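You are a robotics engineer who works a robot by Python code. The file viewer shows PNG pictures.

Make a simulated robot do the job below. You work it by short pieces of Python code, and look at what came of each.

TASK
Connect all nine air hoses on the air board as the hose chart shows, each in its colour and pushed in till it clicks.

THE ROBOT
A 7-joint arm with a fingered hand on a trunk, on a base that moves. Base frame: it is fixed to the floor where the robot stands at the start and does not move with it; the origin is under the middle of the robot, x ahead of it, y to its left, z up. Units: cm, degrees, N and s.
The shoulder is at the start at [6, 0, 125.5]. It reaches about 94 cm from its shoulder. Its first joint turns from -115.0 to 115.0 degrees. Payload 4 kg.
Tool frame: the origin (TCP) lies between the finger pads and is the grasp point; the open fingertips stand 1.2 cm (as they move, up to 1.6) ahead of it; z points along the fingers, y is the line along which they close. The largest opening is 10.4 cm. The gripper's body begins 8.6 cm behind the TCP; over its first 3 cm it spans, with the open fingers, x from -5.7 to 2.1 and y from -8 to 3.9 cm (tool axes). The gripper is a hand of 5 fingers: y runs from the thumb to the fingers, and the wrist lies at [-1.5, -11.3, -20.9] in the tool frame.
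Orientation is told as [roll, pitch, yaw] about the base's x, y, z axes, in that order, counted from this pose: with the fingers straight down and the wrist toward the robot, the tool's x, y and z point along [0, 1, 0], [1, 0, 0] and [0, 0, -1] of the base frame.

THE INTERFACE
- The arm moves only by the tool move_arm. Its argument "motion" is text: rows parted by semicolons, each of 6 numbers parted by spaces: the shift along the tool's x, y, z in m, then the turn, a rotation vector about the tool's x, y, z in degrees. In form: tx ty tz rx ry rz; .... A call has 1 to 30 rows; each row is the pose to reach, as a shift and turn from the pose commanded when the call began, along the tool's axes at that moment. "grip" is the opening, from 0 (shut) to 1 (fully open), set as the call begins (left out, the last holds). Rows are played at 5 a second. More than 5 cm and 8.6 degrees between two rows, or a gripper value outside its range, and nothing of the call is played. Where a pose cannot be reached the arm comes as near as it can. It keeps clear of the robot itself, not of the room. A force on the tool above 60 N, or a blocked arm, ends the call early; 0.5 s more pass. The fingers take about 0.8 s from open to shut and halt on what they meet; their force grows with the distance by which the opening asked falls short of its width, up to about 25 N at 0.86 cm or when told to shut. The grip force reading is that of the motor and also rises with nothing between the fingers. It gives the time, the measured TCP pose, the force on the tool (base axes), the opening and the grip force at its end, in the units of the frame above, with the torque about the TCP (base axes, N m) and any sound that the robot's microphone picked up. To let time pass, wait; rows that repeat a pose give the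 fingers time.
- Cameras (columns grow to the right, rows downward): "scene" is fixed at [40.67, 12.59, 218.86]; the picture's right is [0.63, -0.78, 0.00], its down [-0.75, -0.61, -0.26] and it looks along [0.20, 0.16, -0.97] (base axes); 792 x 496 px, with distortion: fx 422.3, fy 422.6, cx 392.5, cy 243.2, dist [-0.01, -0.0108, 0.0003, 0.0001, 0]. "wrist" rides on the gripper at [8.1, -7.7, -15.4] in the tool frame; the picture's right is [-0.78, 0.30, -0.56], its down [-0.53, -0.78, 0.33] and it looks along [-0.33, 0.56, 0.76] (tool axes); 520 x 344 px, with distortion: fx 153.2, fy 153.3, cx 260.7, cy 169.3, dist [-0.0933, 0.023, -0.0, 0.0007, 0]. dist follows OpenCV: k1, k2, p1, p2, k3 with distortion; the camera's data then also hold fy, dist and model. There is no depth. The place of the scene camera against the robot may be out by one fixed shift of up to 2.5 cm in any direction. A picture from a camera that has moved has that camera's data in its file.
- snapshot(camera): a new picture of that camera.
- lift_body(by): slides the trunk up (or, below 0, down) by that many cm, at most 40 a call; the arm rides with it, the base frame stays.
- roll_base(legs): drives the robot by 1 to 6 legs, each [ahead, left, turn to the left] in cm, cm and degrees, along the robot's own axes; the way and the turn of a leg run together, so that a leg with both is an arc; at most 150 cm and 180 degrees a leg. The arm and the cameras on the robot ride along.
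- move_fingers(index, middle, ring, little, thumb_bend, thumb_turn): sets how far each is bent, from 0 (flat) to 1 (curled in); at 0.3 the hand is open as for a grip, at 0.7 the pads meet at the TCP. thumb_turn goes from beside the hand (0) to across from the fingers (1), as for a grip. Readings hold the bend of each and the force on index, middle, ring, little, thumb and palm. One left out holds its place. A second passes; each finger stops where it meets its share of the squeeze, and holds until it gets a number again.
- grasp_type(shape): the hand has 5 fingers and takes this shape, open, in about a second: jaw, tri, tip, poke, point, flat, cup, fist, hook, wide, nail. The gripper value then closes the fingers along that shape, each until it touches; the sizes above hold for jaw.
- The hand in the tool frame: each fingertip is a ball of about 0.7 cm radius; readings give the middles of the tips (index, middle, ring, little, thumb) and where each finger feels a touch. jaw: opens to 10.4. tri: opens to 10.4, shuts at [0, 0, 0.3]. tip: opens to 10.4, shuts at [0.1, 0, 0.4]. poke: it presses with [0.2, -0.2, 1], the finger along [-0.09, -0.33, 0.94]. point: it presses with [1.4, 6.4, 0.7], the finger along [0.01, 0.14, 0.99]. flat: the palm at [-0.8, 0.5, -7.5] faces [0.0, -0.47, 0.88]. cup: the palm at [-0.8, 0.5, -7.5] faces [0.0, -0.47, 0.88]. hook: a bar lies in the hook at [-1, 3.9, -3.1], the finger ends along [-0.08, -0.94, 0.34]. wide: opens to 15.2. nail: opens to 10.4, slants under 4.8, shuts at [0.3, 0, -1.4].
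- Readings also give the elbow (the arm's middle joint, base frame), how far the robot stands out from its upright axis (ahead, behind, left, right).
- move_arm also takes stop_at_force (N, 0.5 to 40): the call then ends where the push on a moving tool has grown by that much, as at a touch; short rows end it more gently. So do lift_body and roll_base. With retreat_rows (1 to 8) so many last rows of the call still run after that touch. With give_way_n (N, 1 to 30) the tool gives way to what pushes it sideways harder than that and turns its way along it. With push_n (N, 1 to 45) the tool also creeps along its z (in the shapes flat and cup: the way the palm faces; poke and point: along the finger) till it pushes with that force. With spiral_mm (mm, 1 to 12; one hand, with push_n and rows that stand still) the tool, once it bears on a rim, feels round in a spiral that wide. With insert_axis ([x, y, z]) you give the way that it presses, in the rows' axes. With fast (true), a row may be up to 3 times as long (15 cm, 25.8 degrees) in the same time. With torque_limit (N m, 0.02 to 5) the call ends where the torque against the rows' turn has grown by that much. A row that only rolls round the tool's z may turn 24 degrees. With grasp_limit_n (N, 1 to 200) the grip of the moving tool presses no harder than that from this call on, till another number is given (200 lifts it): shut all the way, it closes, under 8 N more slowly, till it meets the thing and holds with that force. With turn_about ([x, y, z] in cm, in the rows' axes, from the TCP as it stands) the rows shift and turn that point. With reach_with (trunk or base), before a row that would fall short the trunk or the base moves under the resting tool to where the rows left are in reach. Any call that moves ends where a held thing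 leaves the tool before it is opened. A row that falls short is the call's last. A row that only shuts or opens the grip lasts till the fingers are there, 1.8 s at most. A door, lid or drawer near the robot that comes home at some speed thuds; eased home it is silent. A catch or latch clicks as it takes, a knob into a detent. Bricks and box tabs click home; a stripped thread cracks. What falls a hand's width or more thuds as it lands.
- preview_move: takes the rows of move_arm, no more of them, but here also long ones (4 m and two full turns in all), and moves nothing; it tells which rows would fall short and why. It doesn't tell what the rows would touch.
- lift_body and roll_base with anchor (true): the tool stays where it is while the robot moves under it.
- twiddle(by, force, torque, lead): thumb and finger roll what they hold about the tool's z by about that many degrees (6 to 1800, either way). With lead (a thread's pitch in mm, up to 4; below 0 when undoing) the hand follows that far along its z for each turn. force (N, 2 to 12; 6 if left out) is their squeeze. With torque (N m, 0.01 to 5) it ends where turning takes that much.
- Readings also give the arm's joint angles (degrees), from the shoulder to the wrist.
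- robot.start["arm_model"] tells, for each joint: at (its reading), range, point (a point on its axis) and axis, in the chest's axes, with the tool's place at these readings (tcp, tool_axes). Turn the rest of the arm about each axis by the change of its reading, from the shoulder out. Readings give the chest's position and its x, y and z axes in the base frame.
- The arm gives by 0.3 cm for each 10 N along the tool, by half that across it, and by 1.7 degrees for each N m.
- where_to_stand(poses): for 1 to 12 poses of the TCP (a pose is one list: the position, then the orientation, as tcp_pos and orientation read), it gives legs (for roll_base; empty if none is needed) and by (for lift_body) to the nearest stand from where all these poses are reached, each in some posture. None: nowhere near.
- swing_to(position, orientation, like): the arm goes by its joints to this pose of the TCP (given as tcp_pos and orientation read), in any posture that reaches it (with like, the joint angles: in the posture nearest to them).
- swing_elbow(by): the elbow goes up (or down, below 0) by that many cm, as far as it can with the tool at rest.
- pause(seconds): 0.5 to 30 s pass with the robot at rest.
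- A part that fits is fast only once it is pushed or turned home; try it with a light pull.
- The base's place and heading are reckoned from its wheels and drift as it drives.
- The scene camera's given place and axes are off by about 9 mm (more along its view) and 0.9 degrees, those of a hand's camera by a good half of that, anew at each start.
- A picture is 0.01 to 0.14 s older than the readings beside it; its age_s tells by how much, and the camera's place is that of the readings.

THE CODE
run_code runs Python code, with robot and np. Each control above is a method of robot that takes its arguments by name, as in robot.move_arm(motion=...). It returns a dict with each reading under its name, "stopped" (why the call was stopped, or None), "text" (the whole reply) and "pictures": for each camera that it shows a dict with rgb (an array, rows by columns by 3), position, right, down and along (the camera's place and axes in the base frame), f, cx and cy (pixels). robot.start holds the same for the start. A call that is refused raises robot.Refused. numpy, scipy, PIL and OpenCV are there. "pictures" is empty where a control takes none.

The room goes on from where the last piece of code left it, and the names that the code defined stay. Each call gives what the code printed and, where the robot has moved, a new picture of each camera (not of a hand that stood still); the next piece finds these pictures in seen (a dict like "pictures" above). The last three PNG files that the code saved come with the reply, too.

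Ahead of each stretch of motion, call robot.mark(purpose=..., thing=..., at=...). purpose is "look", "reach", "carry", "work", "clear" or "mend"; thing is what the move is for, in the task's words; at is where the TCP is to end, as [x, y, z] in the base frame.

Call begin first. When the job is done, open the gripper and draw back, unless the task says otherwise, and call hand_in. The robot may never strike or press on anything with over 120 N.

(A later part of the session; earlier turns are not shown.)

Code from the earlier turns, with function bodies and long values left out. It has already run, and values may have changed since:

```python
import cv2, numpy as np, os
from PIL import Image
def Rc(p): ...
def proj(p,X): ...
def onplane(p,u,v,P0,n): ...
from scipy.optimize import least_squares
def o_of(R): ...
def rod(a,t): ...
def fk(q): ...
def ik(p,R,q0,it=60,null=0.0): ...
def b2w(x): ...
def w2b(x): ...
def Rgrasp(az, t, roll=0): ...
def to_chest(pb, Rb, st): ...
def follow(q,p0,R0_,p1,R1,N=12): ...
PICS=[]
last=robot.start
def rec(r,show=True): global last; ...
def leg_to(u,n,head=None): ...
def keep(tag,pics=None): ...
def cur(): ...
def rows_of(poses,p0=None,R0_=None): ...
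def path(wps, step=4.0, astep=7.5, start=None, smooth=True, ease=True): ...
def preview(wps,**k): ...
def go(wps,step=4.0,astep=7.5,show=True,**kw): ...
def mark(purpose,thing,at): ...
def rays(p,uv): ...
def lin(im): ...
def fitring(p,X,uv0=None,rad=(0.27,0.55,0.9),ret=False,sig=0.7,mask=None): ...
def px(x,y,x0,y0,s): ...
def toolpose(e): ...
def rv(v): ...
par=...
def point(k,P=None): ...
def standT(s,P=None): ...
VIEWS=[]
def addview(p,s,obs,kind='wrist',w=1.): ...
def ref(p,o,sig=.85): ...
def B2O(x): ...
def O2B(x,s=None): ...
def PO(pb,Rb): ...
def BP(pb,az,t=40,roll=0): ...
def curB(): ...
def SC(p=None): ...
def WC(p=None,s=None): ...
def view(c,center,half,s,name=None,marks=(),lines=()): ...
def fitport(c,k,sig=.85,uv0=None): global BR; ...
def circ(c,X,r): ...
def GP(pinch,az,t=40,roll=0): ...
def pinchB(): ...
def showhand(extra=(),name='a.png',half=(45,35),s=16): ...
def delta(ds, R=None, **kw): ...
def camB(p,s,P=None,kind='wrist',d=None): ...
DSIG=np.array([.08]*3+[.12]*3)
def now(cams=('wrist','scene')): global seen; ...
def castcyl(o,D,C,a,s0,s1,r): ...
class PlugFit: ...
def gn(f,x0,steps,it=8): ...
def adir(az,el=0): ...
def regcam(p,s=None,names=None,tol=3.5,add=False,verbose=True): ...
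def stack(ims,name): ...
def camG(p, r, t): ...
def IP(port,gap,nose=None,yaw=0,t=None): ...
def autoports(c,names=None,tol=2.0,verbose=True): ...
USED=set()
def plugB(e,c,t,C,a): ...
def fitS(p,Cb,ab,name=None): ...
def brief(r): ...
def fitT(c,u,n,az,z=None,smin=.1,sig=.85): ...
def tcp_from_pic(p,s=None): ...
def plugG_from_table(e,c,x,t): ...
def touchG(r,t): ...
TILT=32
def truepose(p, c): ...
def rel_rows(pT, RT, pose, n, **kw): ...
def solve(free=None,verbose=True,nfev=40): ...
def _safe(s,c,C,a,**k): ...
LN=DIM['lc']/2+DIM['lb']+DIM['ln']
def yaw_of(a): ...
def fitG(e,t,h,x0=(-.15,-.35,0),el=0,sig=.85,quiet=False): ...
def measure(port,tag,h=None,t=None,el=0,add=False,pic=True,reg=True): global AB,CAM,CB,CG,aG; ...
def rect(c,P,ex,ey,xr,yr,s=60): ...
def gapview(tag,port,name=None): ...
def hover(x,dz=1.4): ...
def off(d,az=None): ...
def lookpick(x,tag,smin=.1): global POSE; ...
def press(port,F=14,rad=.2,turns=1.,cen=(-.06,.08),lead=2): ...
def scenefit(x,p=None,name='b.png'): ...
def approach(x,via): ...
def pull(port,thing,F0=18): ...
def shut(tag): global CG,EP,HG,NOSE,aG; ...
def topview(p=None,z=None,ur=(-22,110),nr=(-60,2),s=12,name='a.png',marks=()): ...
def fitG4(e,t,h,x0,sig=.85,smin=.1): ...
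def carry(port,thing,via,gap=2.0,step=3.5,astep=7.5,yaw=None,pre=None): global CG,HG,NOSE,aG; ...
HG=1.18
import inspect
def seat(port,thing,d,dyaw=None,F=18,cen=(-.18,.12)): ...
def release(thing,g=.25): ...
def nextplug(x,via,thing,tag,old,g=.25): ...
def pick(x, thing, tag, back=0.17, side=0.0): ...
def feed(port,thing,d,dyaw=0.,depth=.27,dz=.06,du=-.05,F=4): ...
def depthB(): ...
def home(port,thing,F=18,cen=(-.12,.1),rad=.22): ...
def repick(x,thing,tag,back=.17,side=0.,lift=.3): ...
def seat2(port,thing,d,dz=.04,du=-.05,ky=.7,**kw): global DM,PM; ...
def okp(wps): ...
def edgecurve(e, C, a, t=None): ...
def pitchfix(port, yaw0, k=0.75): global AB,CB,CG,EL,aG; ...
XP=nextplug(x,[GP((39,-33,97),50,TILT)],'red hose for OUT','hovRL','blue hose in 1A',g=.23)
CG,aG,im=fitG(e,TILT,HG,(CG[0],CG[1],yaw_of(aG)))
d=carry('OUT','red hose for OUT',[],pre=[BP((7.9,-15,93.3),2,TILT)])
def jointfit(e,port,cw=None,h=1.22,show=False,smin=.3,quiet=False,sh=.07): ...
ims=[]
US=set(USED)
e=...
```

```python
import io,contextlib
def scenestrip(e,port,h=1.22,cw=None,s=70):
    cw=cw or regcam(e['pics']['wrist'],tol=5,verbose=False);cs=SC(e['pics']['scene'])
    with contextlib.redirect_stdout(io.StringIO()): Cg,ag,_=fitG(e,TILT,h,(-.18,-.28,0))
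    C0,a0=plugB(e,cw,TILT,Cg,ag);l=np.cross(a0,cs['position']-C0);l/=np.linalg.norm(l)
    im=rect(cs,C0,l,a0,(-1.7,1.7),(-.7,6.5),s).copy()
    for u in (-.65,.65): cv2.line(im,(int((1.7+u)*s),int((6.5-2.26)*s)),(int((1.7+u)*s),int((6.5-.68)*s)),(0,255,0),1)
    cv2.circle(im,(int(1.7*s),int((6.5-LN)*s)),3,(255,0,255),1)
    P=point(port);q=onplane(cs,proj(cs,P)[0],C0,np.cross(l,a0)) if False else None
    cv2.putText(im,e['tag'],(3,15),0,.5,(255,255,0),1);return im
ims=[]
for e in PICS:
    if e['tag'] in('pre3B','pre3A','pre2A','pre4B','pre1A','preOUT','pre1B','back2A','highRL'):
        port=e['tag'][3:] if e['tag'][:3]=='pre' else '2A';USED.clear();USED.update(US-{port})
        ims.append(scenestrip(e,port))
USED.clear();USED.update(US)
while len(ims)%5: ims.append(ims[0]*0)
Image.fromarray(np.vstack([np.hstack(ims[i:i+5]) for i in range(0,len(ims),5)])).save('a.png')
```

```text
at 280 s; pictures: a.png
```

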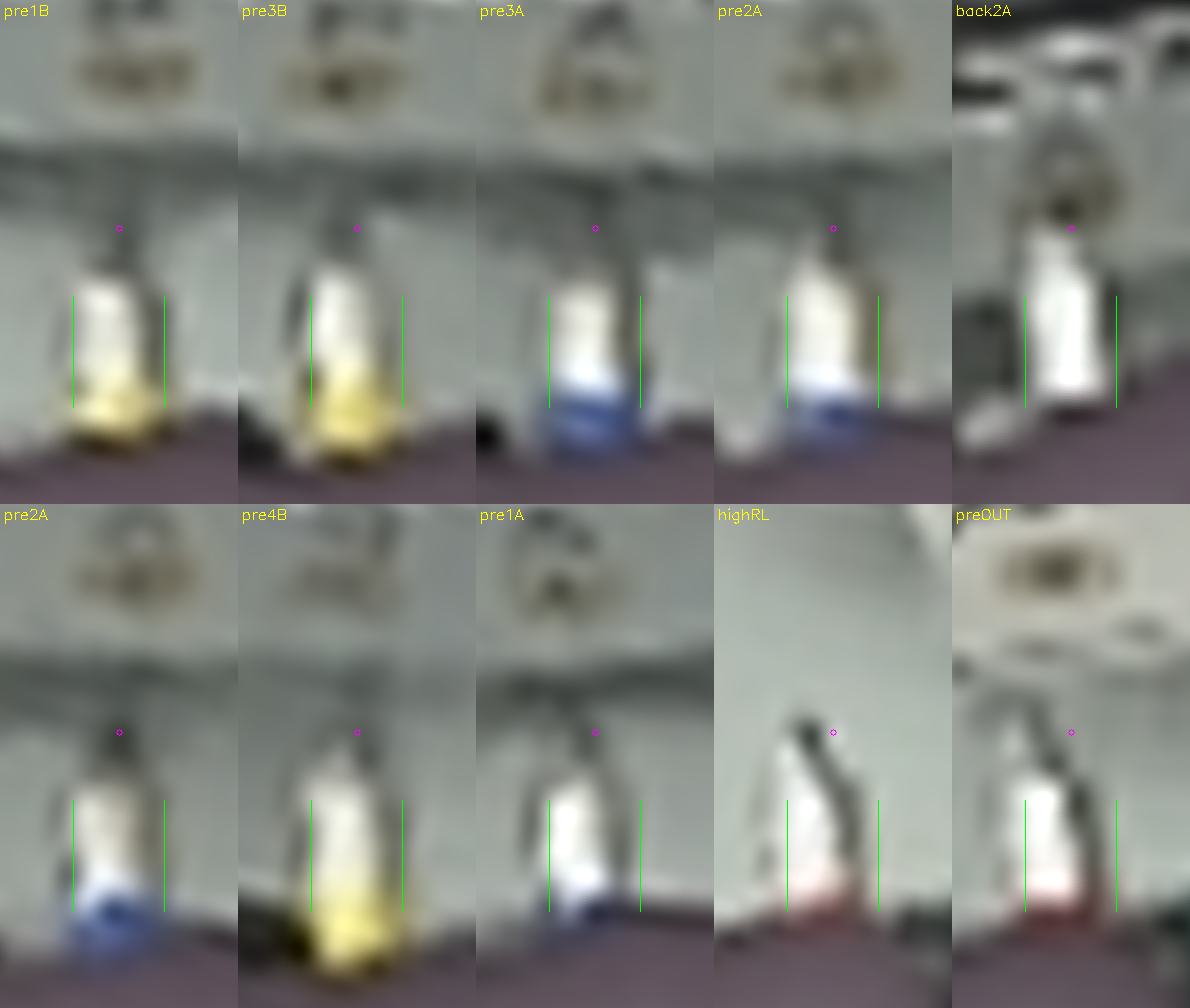

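```python
def setel(el):
    global CG,aG,CB,AB,EL
    e=PICS[-1];y=yaw_of(aG)+(el-np.degrees(np.arcsin(aG[2])))*.47;EL=el
    CG,aG,im=fitG(e,TILT,CG[2],(CG[0],CG[1],y),EL)
    CB,AB=plugB(e,CAM,TILT,CG,aG);print('yaw',round(yaw_of(AB),1),'pitch',round(np.degrees(np.arcsin(AB[2])),1),'nose',CB+LN*AB)
def aim(port,thing,gap=.8,dpitch=0.,dyaw=0.,dz=.04,du=-.03,n=4):
    # turn the hand and bring the nose to 'gap' before the port
    pB,RB=curB();nose=RB@Rgrasp(0,TILT).T@(CG+LN*aG);w=np.array([dpitch,0,dyaw]);d=point(port)-(CB+LN*AB)+[du,-gap,dz]
    ds=[np.r_[d*s+nose-rv(w*s)@nose,w*s] for s in (.5-.5*np.cos(np.pi*np.arange(1,n+1)/n))]
    mark('carry',thing,B2O(pB+ds[-1][:3]));return delta(ds)
def strip2(port,e=None,s=70):
    e=e or PICS[-1];cs=SC(e['pics']['scene']);P=point(port);a0=np.array([0,1.,0]);l=np.cross(a0,cs['position']-P);l/=np.linalg.norm(l)
    im=rect(cs,P,l,a0,(-2,2),(-5.5,1.5),s).copy()
    cv2.line(im,(2*s,0),(2*s,int(.8*s)),(0,255,0),1);cv2.line(im,(2*s,int(6.3*s)),(2*s,7*s),(0,255,0),1)
    for k,rad in ((LN,0),(2.26,.65),(.68,.65)):
        X=CB+k*AB;ray_=X-cs['position'];nn=np.cross(l,a0);X=cs['position']+ray_*((P-cs['position'])@nn)/(ray_@nn)
        for sg in (-1,1): cv2.circle(im,(int((2+(X-P)@l+sg*rad)*s),int((1.5-(X-P)@a0)*s)),2,(255,0,255),-1)
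    return im
setel(11.5)
aim('OUT','red hose for OUT',dpitch=-8,dyaw=-.6*yaw_of(AB))
d=measure('OUT','nearOUT',el=11.5,h=CG[2]);Image.fromarray(strip2('OUT',s=110)).save('b.png')
```

```text
in hand C [-0.23 -0.24  1.27] yaw 3.9 nose [-0.44  2.92  1.91] rms 10.7
yaw 3.5 pitch 11.2 nose [ 7.12 -6.87 94.35]
t=281.7 | stopped=None | width=0.7 | grasp_force=11.0 | finger forces=[10.7, 0.1, 0.1, 0.0, 10.5, 0.0] | joint angles=[-30.4, 91.7, 53.7, 1.4, 83.3, -91.8, -47.7] {'touch': [[0.46, 0.53, -1.42], None, None, None, [0.37, -0.73, -1.28]]}
   tcpB [ 7.83 -8.44 92.62] F(u,n,z) [0.58 0.08 0.1 ] mean  T [0. 0. 0.]
OUT [-0.57 -0.99] 7.7 REJ; P [1.99 2.59] 8.6 ok; 
   reg d [ 0.07  0.36  0.18  0.11 -0.21  0.17] rms 0.04 1
in hand C [-0.23 -0.24  1.27] yaw 4.5 nose [-0.48  2.91  1.91] rms 11.2
nose [ 7.56 -4.98 94.35] yaw 2.2 pitch 3.7 port-nose [-0.16  0.33 -0.43]
at 282 s; pictures: scene, wrist, a.png, b.png
```

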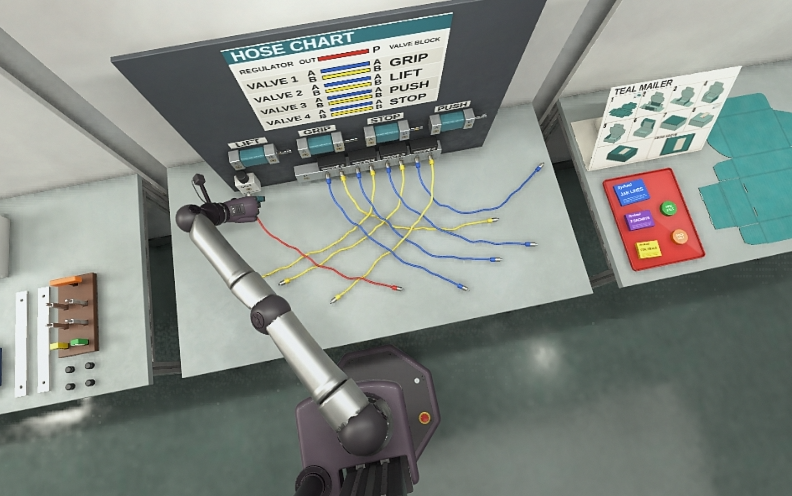

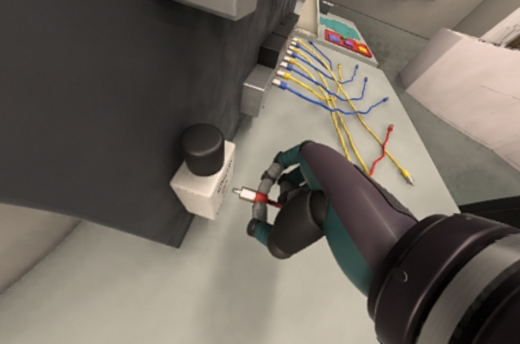

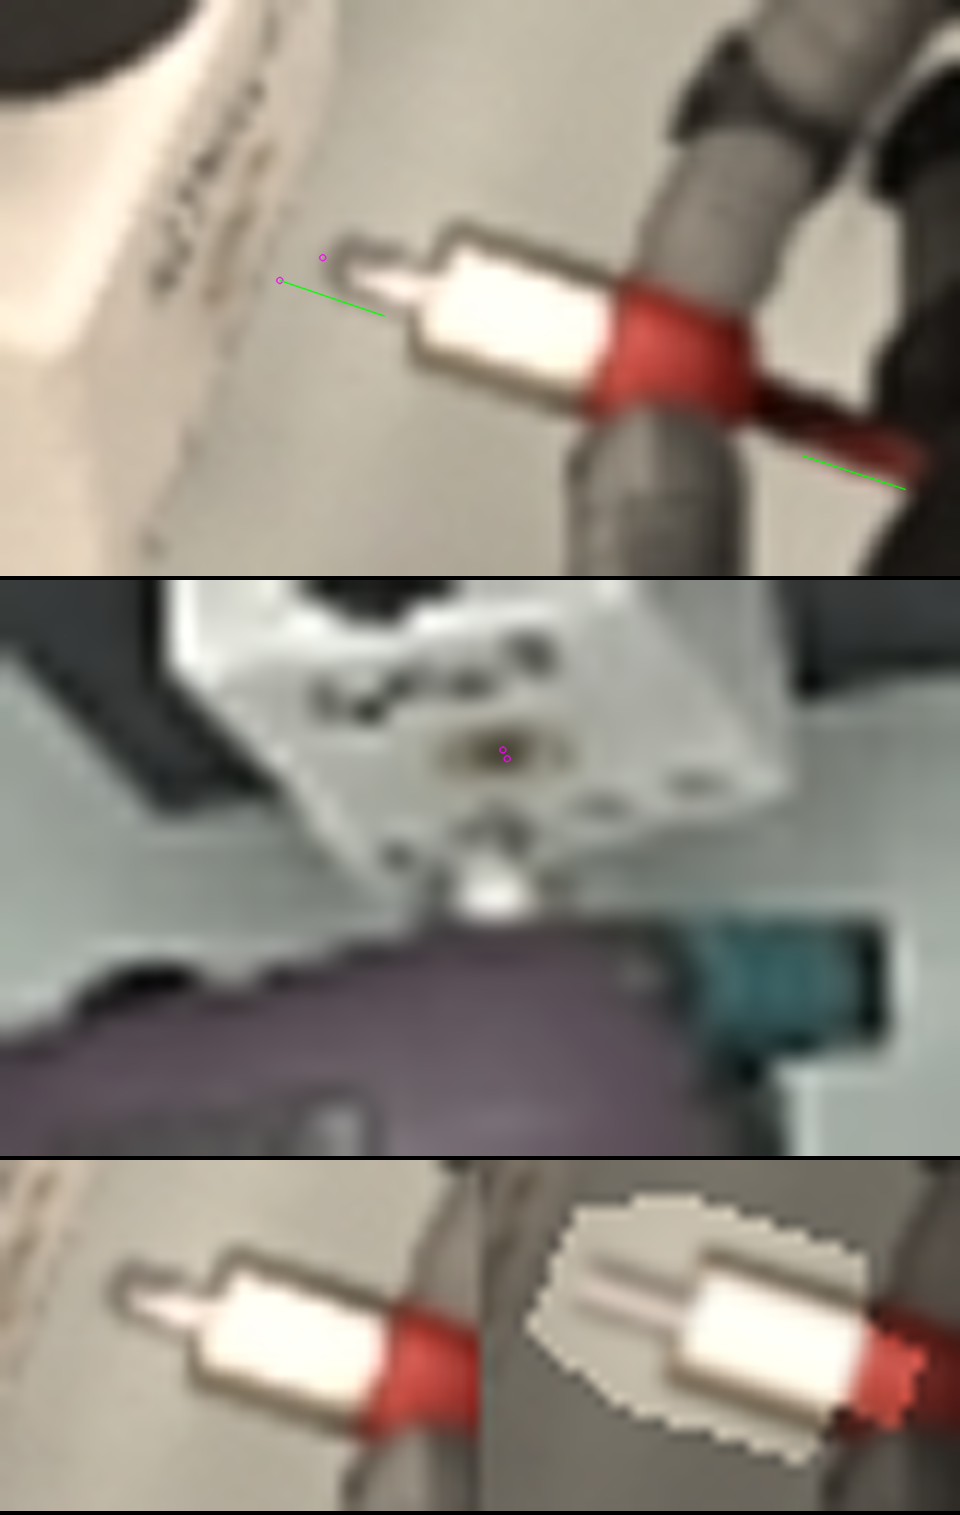

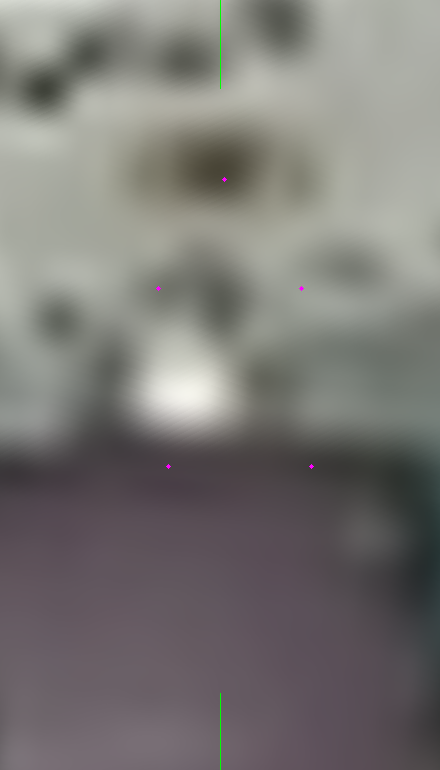

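```python
print(last['robot x, y, heading'],w2b([*last['robot x, y, heading'][:2],0]))
mark('carry','red hose for OUT',cur()[0])
p0=curB()[0].copy()
r=rec(robot.roll_base(legs=[[3.8,5,0]],anchor=True))
print(last['robot x, y, heading'],w2b([*last['robot x, y, heading'][:2],0]),curB()[0]-p0)
```

```text
[20.2, 1.84, 51.1] [ 33.04 -85.06   0.  ]
t=282.1 | stopped=None | width=0.7 | grasp_force=11.5 | finger forces=[10.8, 0.0, 0.1, 0.0, 10.6, 0.1] | joint angles=[-30.4, 91.7, 53.7, 1.4, 83.3, -91.8, -47.5] {'touch': [[0.4, 0.49, -1.32], None, None, None, [0.39, -0.86, -1.27]], 'cut short': 'leg 1'}
   tcpB [ 7.81 -8.44 92.63] F(u,n,z) [ 0.64 -0.64 -0.3 ] mean  T [0. 0. 0.]
[20.2, 1.83, 51.1] [ 33.04 -85.07   0.  ] [-0.02 -0.    0.01]
at 282 s; pictures: scene, wrist
```

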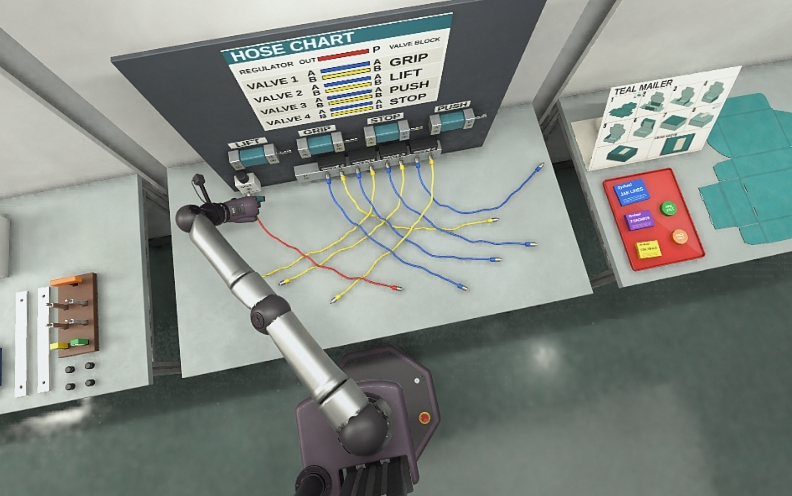

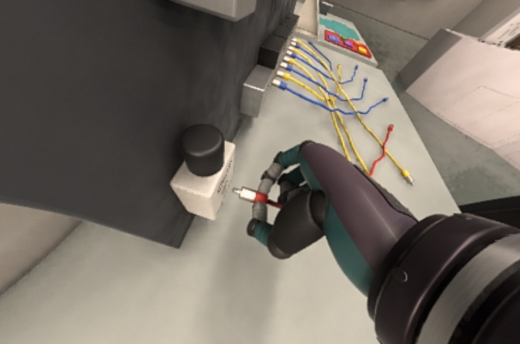

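```python
print(r['text'])
```

```text
t: 282.1
tcp_pos: [48.76, 76.15, 92.63]
orientation: [24.2, -0.1, -41.2]
contact_force: [0.1, -0.9, -0.3]
ft_torque: [0.0, 0.0, 0.0]
width: 0.7
grasp_force: 11.5
shape: nail
bend: [0.75, 1.0, 1.0, 1.0, 0.5, 1.0]
finger forces: [10.8, 0.0, 0.1, 0.0, 10.6, 0.1]
fingertips: [[0.55, 0.88, -1.41], [-0.77, -0.18, -5.95], [-2.48, -0.33, -6.59], [-3.7, -0.51, -7.08], [0.27, -1.31, -1.5]]
touch: [[0.4, 0.49, -1.32], -, -, -, [0.39, -0.86, -1.27]]
joint angles: [-30.4, 91.7, 53.7, 1.4, 83.3, -91.8, -47.5]
elbow: [29.22, 41.33, 112.91]
trunk travel left (down, up): [-72.0, 27.0]
robot x, y, heading: [20.2, 1.83, 51.1]
stands out: [76.5, 27.6, 42.9, 27.6]
chest position: [20.21, 2.26, 113.96]
chest axes: [[0.6277, 0.7785, -0.0022], [-0.7785, 0.6277, -0.0019], [-0.0001, 0.0029, 1.0]]
cut short: leg 1
at 282 s; pictures: none, as the robot has not moved
```

```python
mark('mend','red hose for OUT',B2O(curB()[0]+[0,-1.6,0]))
r=delta([(0,-.5,0),(0,-1.2,0),(0,-1.6,0)])
p0=curB()[0].copy()
r=rec(robot.roll_base(legs=[[3.8,5,0]],anchor=True))
print(last['robot x, y, heading'],w2b([*last['robot x, y, heading'][:2],0]),curB()[0]-p0)
```

```text
t=283.1 | stopped=None | width=0.7 | grasp_force=11.1 | finger forces=[10.6, 0.1, 0.1, 0.0, 10.7, 0.0] | joint angles=[-22.1, 85.3, 54.1, 23.6, 83.6, -93.5, -35.9] {'touch': [[0.38, 0.48, -1.2], None, None, None, [0.49, -0.81, -1.23]]}
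   tcpB [  7.86 -10.16  92.71] F(u,n,z) [ 0.52 -0.48 -0.3 ] mean  T [-0.01  0.    0.01]
t=285.1 | stopped=None | width=0.69 | grasp_force=11.3 | finger forces=[10.5, 0.0, 0.0, 0.0, 10.4, 0.0] | joint angles=[-8.1, 76.7, 55.1, 53.0, 84.7, -93.2, -22.6] {'touch': [[0.47, 0.52, -1.25], None, None, None, [0.4, -0.83, -1.39]]}
   tcpB [  7.82 -10.32  92.67] F(u,n,z) [-0.04  1.   -0.1 ] mean  T [-0.01  0.    0.02]
[18.71, 8.1, 51.1] [ 27.89 -81.2    0.  ] [-0.04 -0.16 -0.04]
at 285 s; pictures: scene, wrist
```

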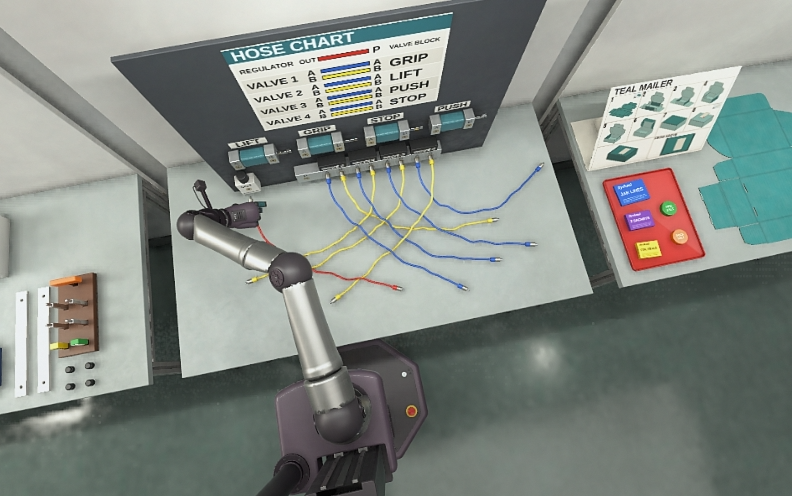

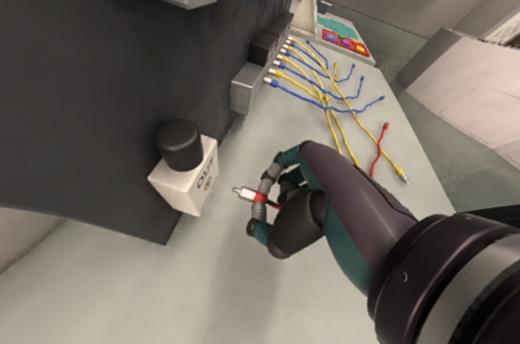

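```python
par['st2']=par['st1'].copy();STAND=2
now();e=keep('stand2');c=WC()
f=fitport(c,'OUT');print(f[0]-proj(c,point('OUT'))[0],f[1])
seated=['1A','1B','2A','2B','3A','3B','4A','4B']
mk=[point(p)-[0,2.26,0] for p in seated]+[point('P'),point('OUT')]
v1=view(c,(245,190),(50,28),10,None,marks=list(proj(c,mk)))
v2=view(c,(275,70),(50,36),10,None,marks=list(proj(c,mk)))
e1=[x for x in PICS if x['tag']=='preOUT'][-1];c1=camB(e1['pics']['wrist'],1)
v3=view(c1,(275,70),(50,36),10,None,marks=list(proj(c1,mk)))
stack([v1,v2,v3],'a.png')
```

```text
[-1.03  1.48] 5.134996050486573
at 285 s; pictures: none, as the robot has not moved
```

View /tmp/a.png

```text
The path /tmp/a.png does not exist. Please provide a valid path.
```

```python
import os;print(os.getcwd());stack([v1,v2,v3],'b.png')
```

```text
/workdir/runs/start0
at 285 s; pictures: none, as the robot has not moved
```

```python
print([v.shape if hasattr(v,'shape') else type(v) for v in (v1,v2,v3)])
Image.fromarray(np.vstack([np.asarray(v) for v in (v1,v2,v3)])).save('c.png')
```

```text
[(560, 1000, 3), (720, 1000, 3), (720, 1000, 3)]
at 285 s; pictures: c.png
```

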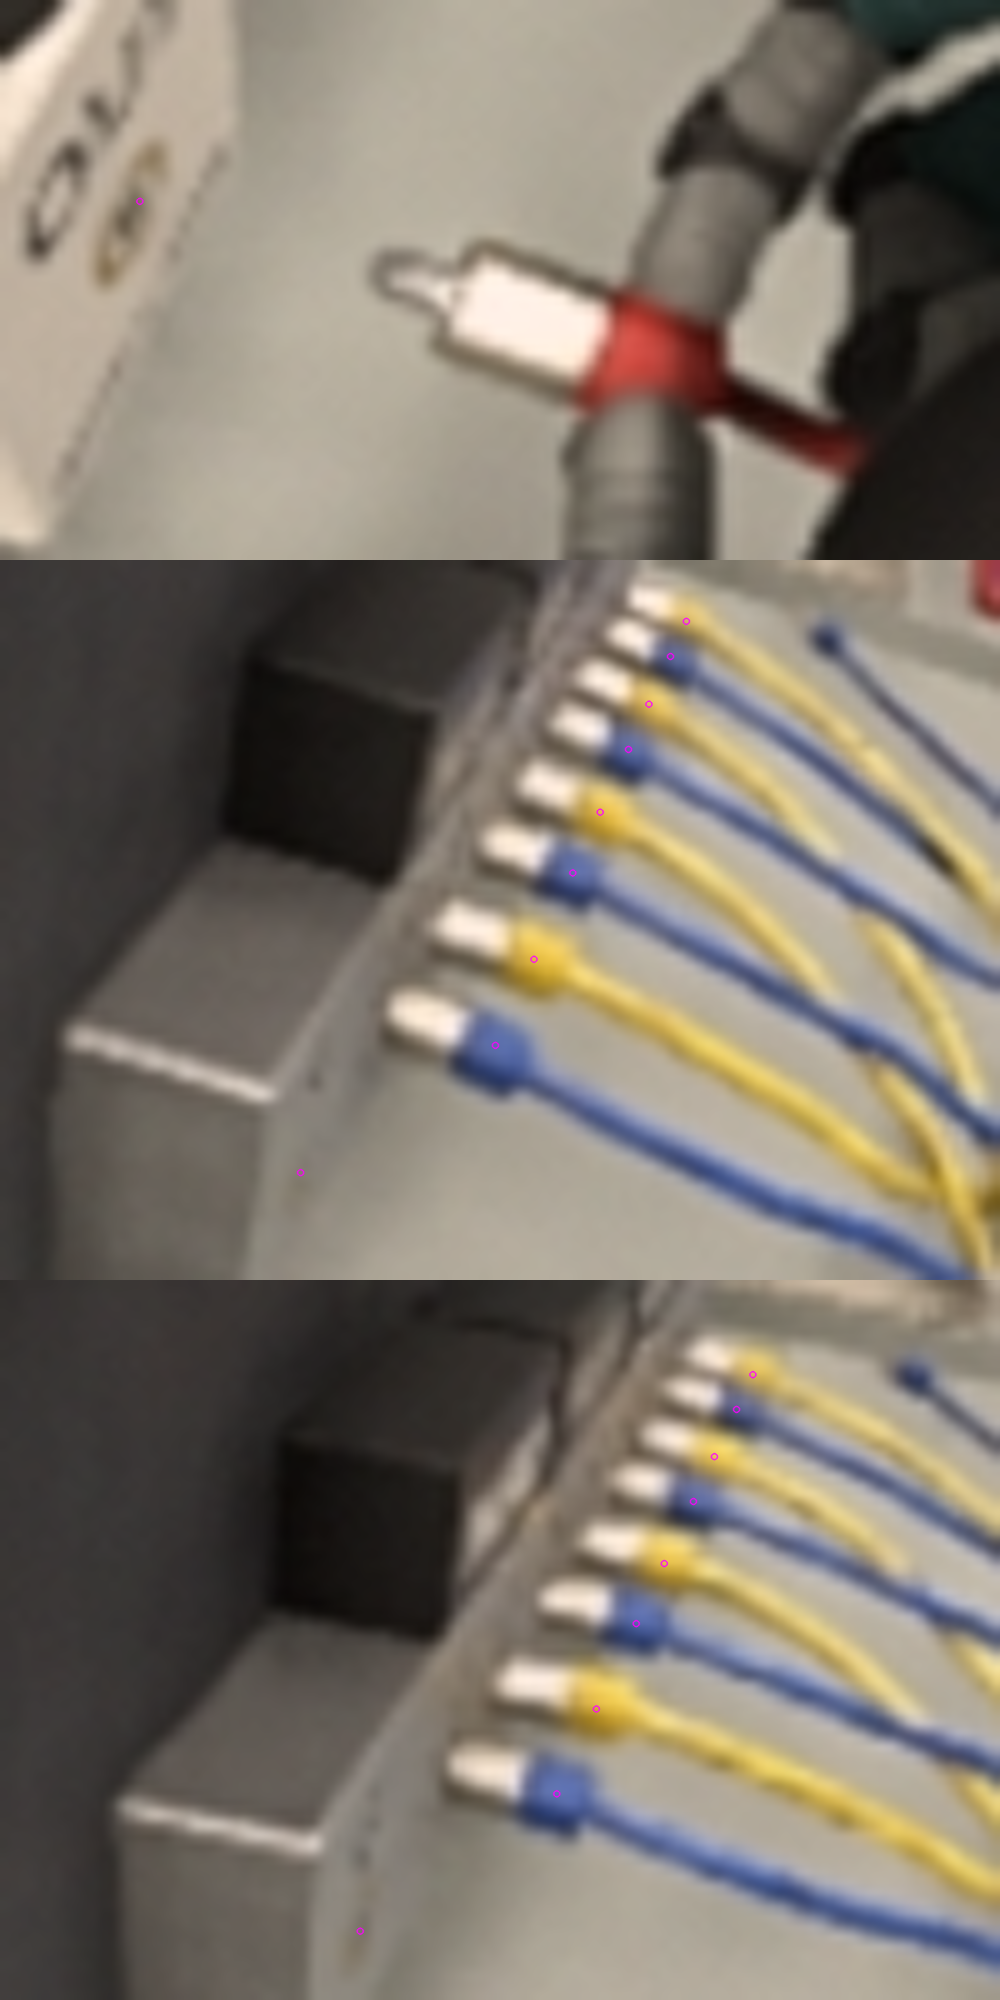

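```python
addview(seen['wrist'],2,{'OUT':f[0]});solve(free=['st2','d%d'%(len(VIEWS)-1)],verbose=False);print(par['st2'],par['st1'])
par['st2'][2]=par['st1'][2];VIEWS.pop();par.pop('d%d'%len(VIEWS))
def stfit(obs):
    ks=list(obs);base=par['st%d'%STAND].copy()
    def res(x):
        par['st%d'%STAND]=base+np.r_[x[:2],0]
        return np.r_[((proj(camB(seen['wrist'],STAND,d=x[2:]),np.array([point(k) for k in ks]))-np.array([obs[k] for k in ks]))/.1).ravel(),x[2:]/DSIG,x[:2]/.5]
    s=least_squares(res,np.zeros(8));res(s.x);print(par['st%d'%STAND],s.x[2:])
par['st2']=par['st1'].copy();stfit({'OUT':f[0]})
USED.add('P')
d=measure('OUT','preOUT2',el=11.5,h=CG[2]);Image.fromarray(strip2('OUT',s=110)).save('b.png')
USED.discard('P')
```

```text
[ 0.44  0.86 -0.6 ] [ 0.17  0.73 -0.87]
[ 0.36  0.7  -0.87] [ 0. -0.  0. -0. -0. -0.]
OUT [-0.03  0.05] 5.8 ok; 
   reg d [ 0. -0.  0. -0. -0. -0.] rms 0.0 1
in hand C [-0.22 -0.2   1.27] yaw 3.3 nose [-0.4   2.96  1.91] rms 10.2
nose [ 7.62 -7.27 94.19] yaw 0.9 pitch 3.7 port-nose [-0.21  2.63 -0.26]
at 285 s; pictures: a.png, b.png
```

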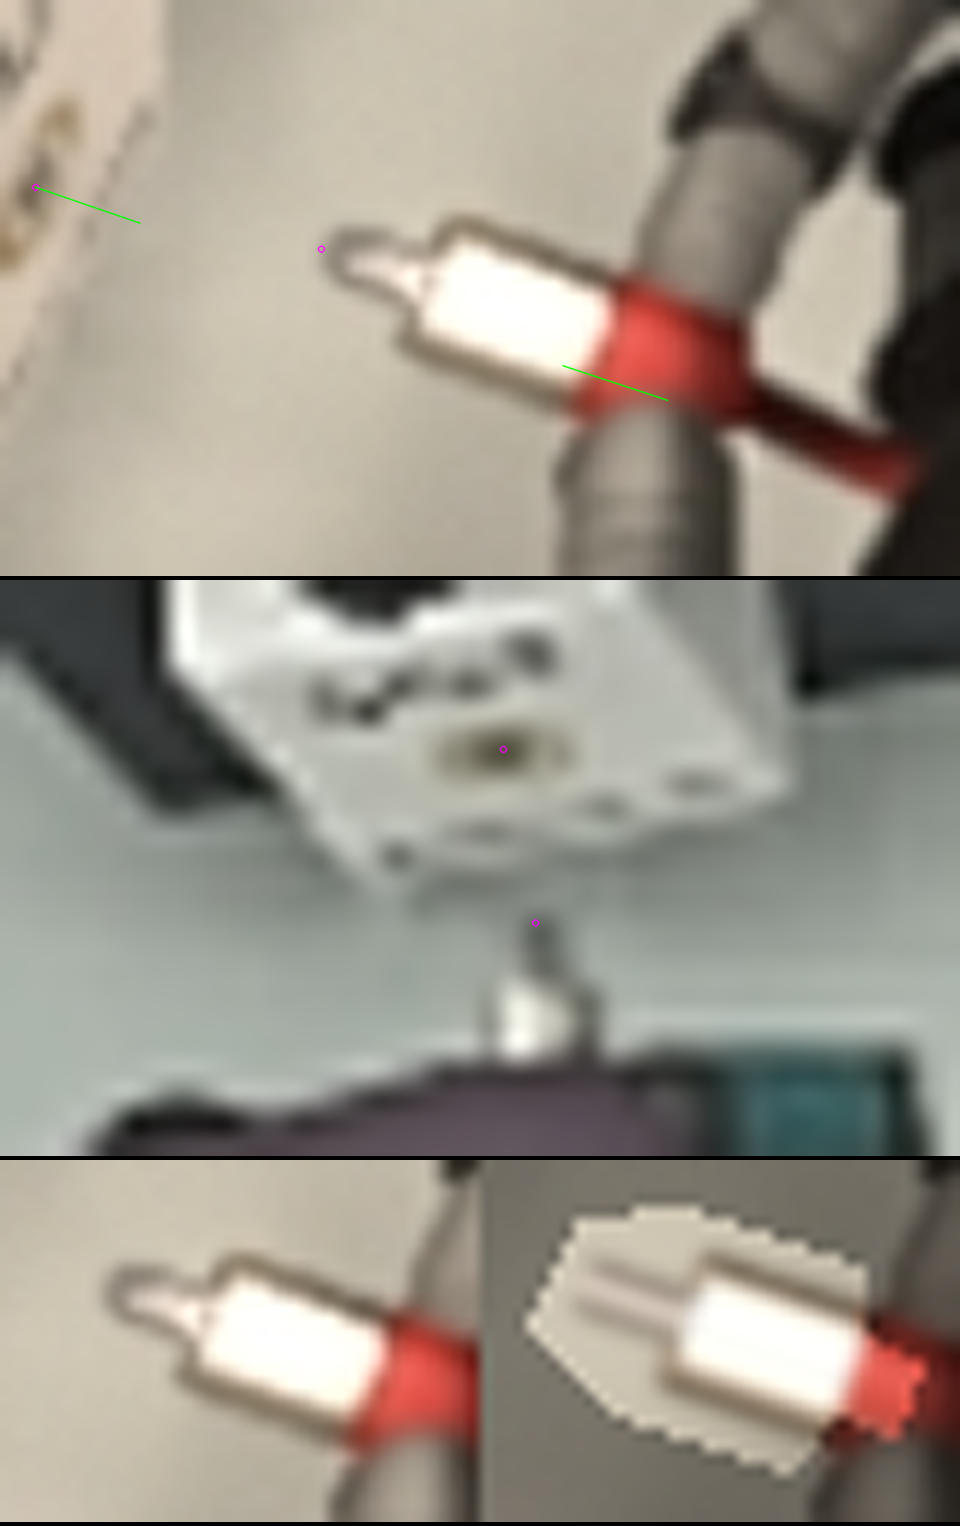

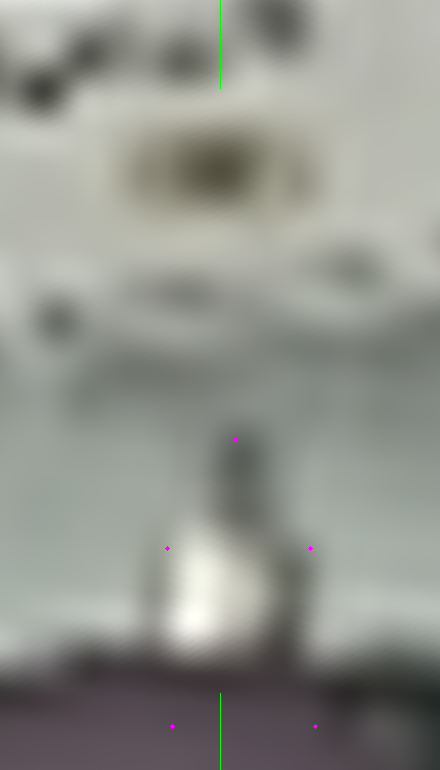

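```python
d2=d+[-.04,0,.08]
print(seat2('OUT','red hose for OUT',d2,dz=.04,cen=(-.12,.18)))
```

```text
t=287.1 | stopped=None | width=0.64 | grasp_force=16.5 | finger forces=[12.7, 0.0, 0.2, 0.0, 12.2, 0.1] | joint angles=[-12.1, 80.3, 54.3, 41.0, 84.2, -92.5, -29.1] {'touch': [[0.37, 0.44, -1.2], None, None, None, [0.46, -0.77, -1.35]]}
   tcpB [ 7.63 -7.39 92.47] F(u,n,z) [-0.23 -1.47 -0.4 ] mean  T [ 0.03 -0.01 -0.04]
depth 0.33 Fn 1.5 net 0.28
t=289.5 | stopped=None | width=0.68 | grasp_force=24.8 | finger forces=[25.3, 0.0, 0.0, 0.1, 21.0, 0.1] | joint angles=[-13.8, 81.7, 54.0, 35.9, 84.0, -92.2, -31.9] {'touch': [[0.38, 0.61, -1.19], None, None, None, [0.35, -0.77, -1.33]], 'heard': 'snap'}
   tcpB [ 7.48 -6.53 92.57] F(u,n,z) [  2.31 -10.99  -1.  ] mean  T [ 0.11  0.05 -0.02]
[0.26, 1.05, -1.46] [0.21, -1.2, -1.61]
t=290.8 | stopped=None | width=0.59 | grasp_force=25.0 | finger forces=[21.7, 0.0, 0.0, 0.1, 21.2, 0.1] | joint angles=[-12.7, 80.7, 54.2, 39.2, 84.1, -92.4, -30.1] {'touch': [[0.54, 0.46, -1.13], None, None, None, [0.53, -0.78, -1.29]]}
   tcpB [ 7.61 -6.73 92.54] F(u,n,z) [ 0.87  9.44 -0.8 ] mean  T [-0.14 -0.02  0.  ]
PULL 9.436324850418705
True
at 291 s; pictures: scene, wrist, a.png, c.png
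```

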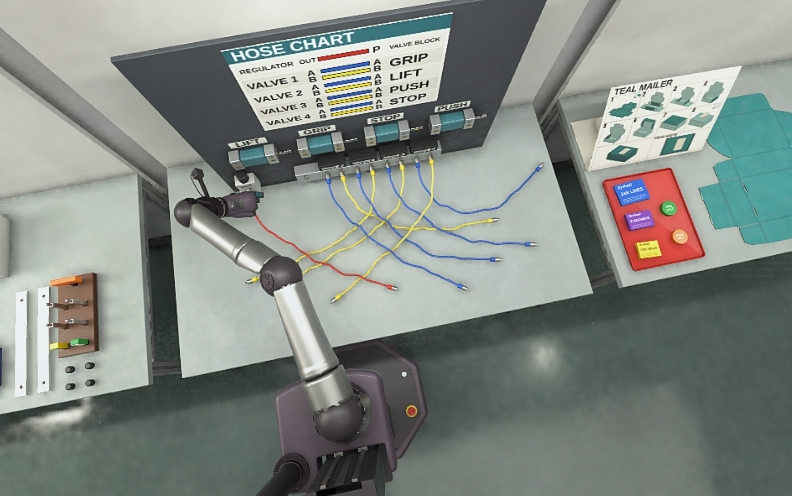

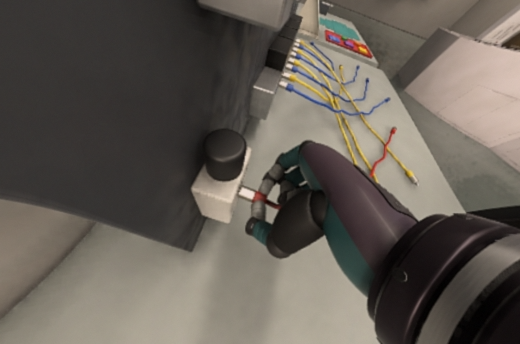

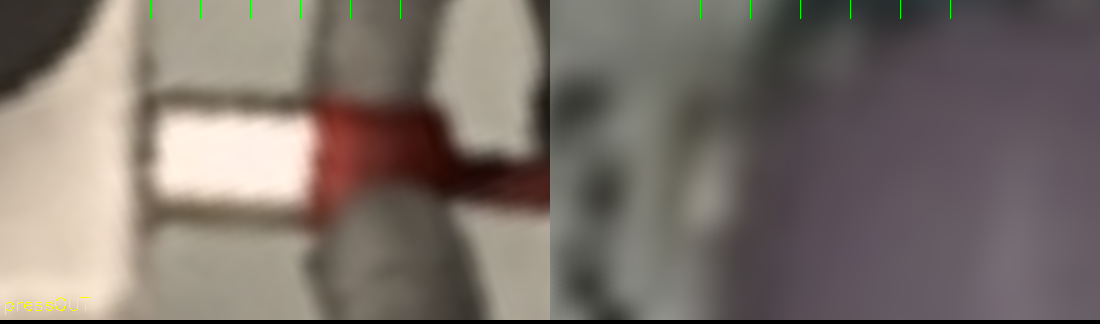

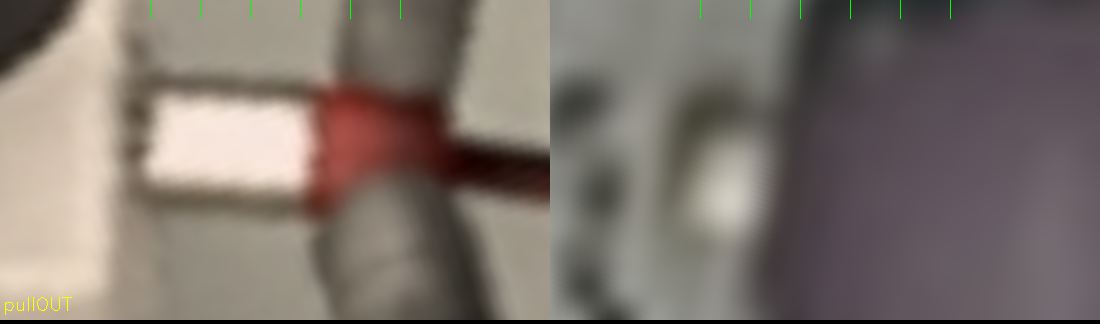

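```python
topview(name='b.png')
x,im=scenefit([46,-43.5,-108]);print(x)
via=[GP((26,-30,98),-50,TILT)]
pr=preview(approach(x,via))
```

```text
scene fit [  45.25  -42.94 -119.5 ] rms 10.0
[  45.25  -42.94 -119.5 ]
19 every row is in reach
fingertips at the last pose, as now bent (base frame): [[54.6, 25.2, 88.0], [54.4, 28.7, 91.2], [53.9, 30.5, 90.9], [53.6, 31.7, 90.6], [56.7, 26.0, 88.1]]
at 291 s; pictures: scene, wrist, b.png
```

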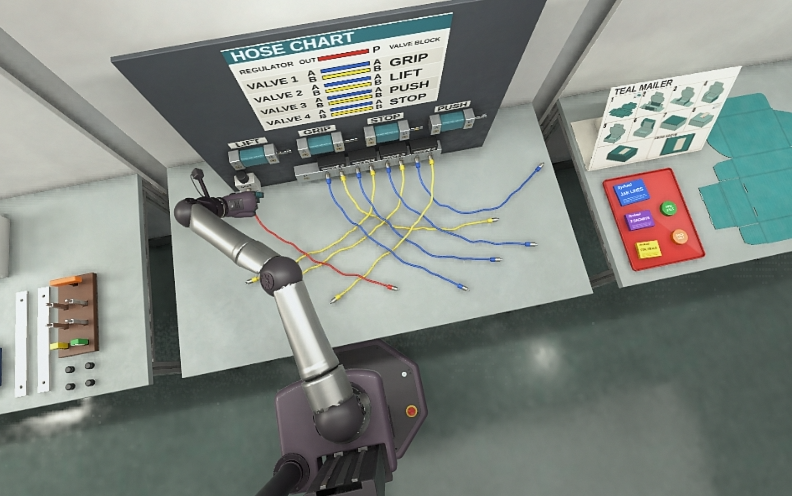

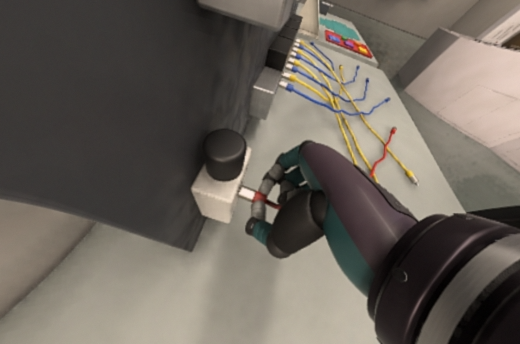

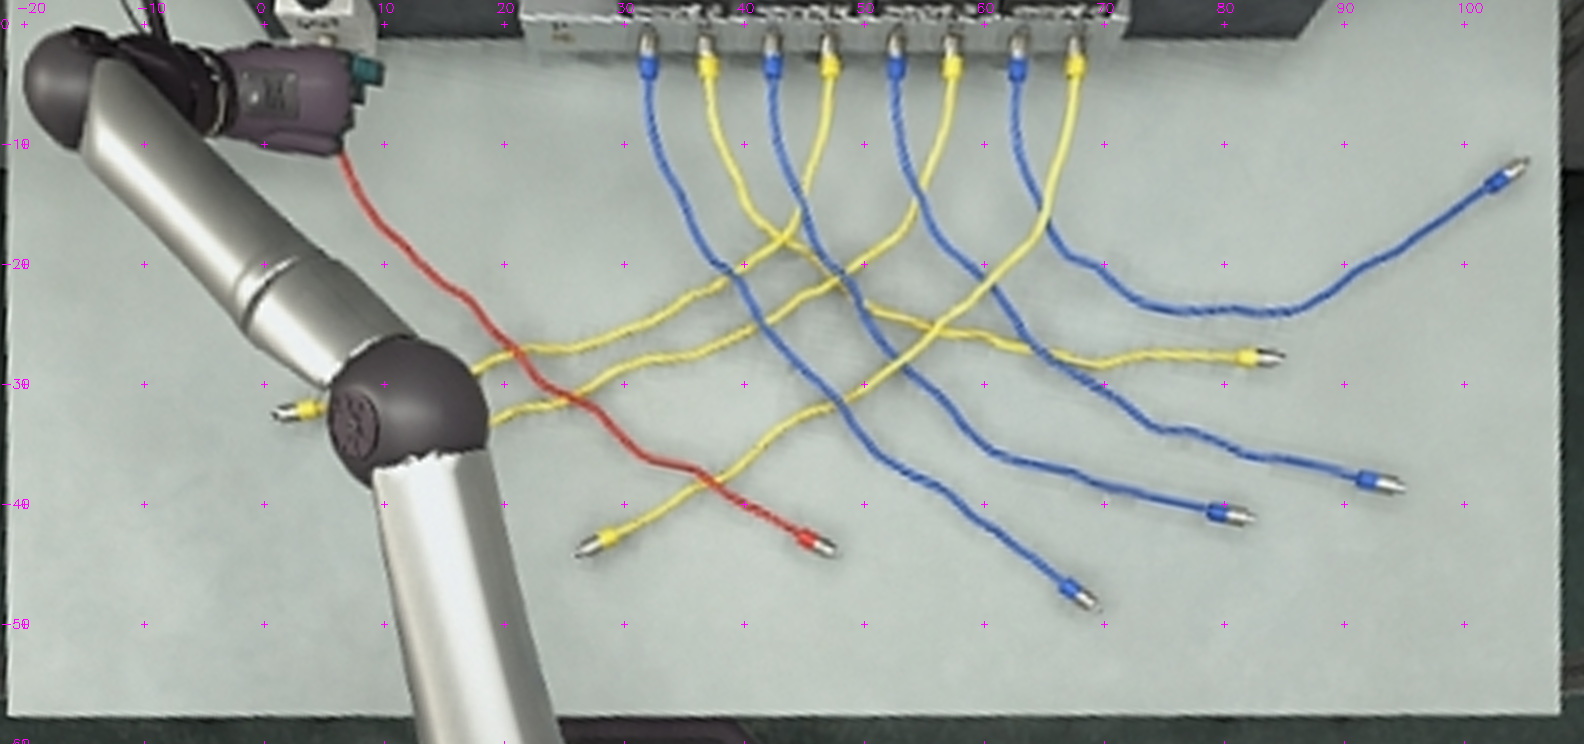

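```python
def pull(port,thing,F0=18):
    mark('work','light pull on '+thing,cur()[0]);L=.96
    r=delta([(0,-L*s,-.12*s) for s in (.35,.7,.92,1,1)])
    now();keep('pull'+port);gapview('pull'+port,port,'c.png');USED.add(port)
    return (standT(STAND)[0]@np.array(r['contact_force']))[1]
XP=nextplug(x,via,'red hose for P','hovRR','red hose in OUT',g=.24)
print(XP)
```

```text
19 every row is in reach
fingertips at the last pose, as now bent (base frame): [[54.6, 25.2, 88.0], [54.4, 28.7, 91.2], [53.9, 30.5, 90.9], [53.6, 31.7, 90.6], [56.7, 26.0, 88.1]]
t=296.8 | stopped=None | width=2.65 | grasp_force=0.0 | finger forces=[0.0, 0.0, 0.0, 0.0, 0.0, 0.0] | joint angles=[40.2, 64.3, 35.4, 89.3, 139.2, -89.7, 54.3] {}
   tcpB [ 45.66 -43.24  86.45] F(u,n,z) [ 0.7  -0.08  0.3 ] mean  T [0.02 0.   0.02]
   miss [ 0.14  0.1  -0.29] 0.22
on table [  45.35  -42.82 -117.87] rms 7.4
pinch [ 45.1  -42.87  87.76]
[  45.35  -42.82 -117.87]
at 297 s; pictures: scene, wrist, a.png
```

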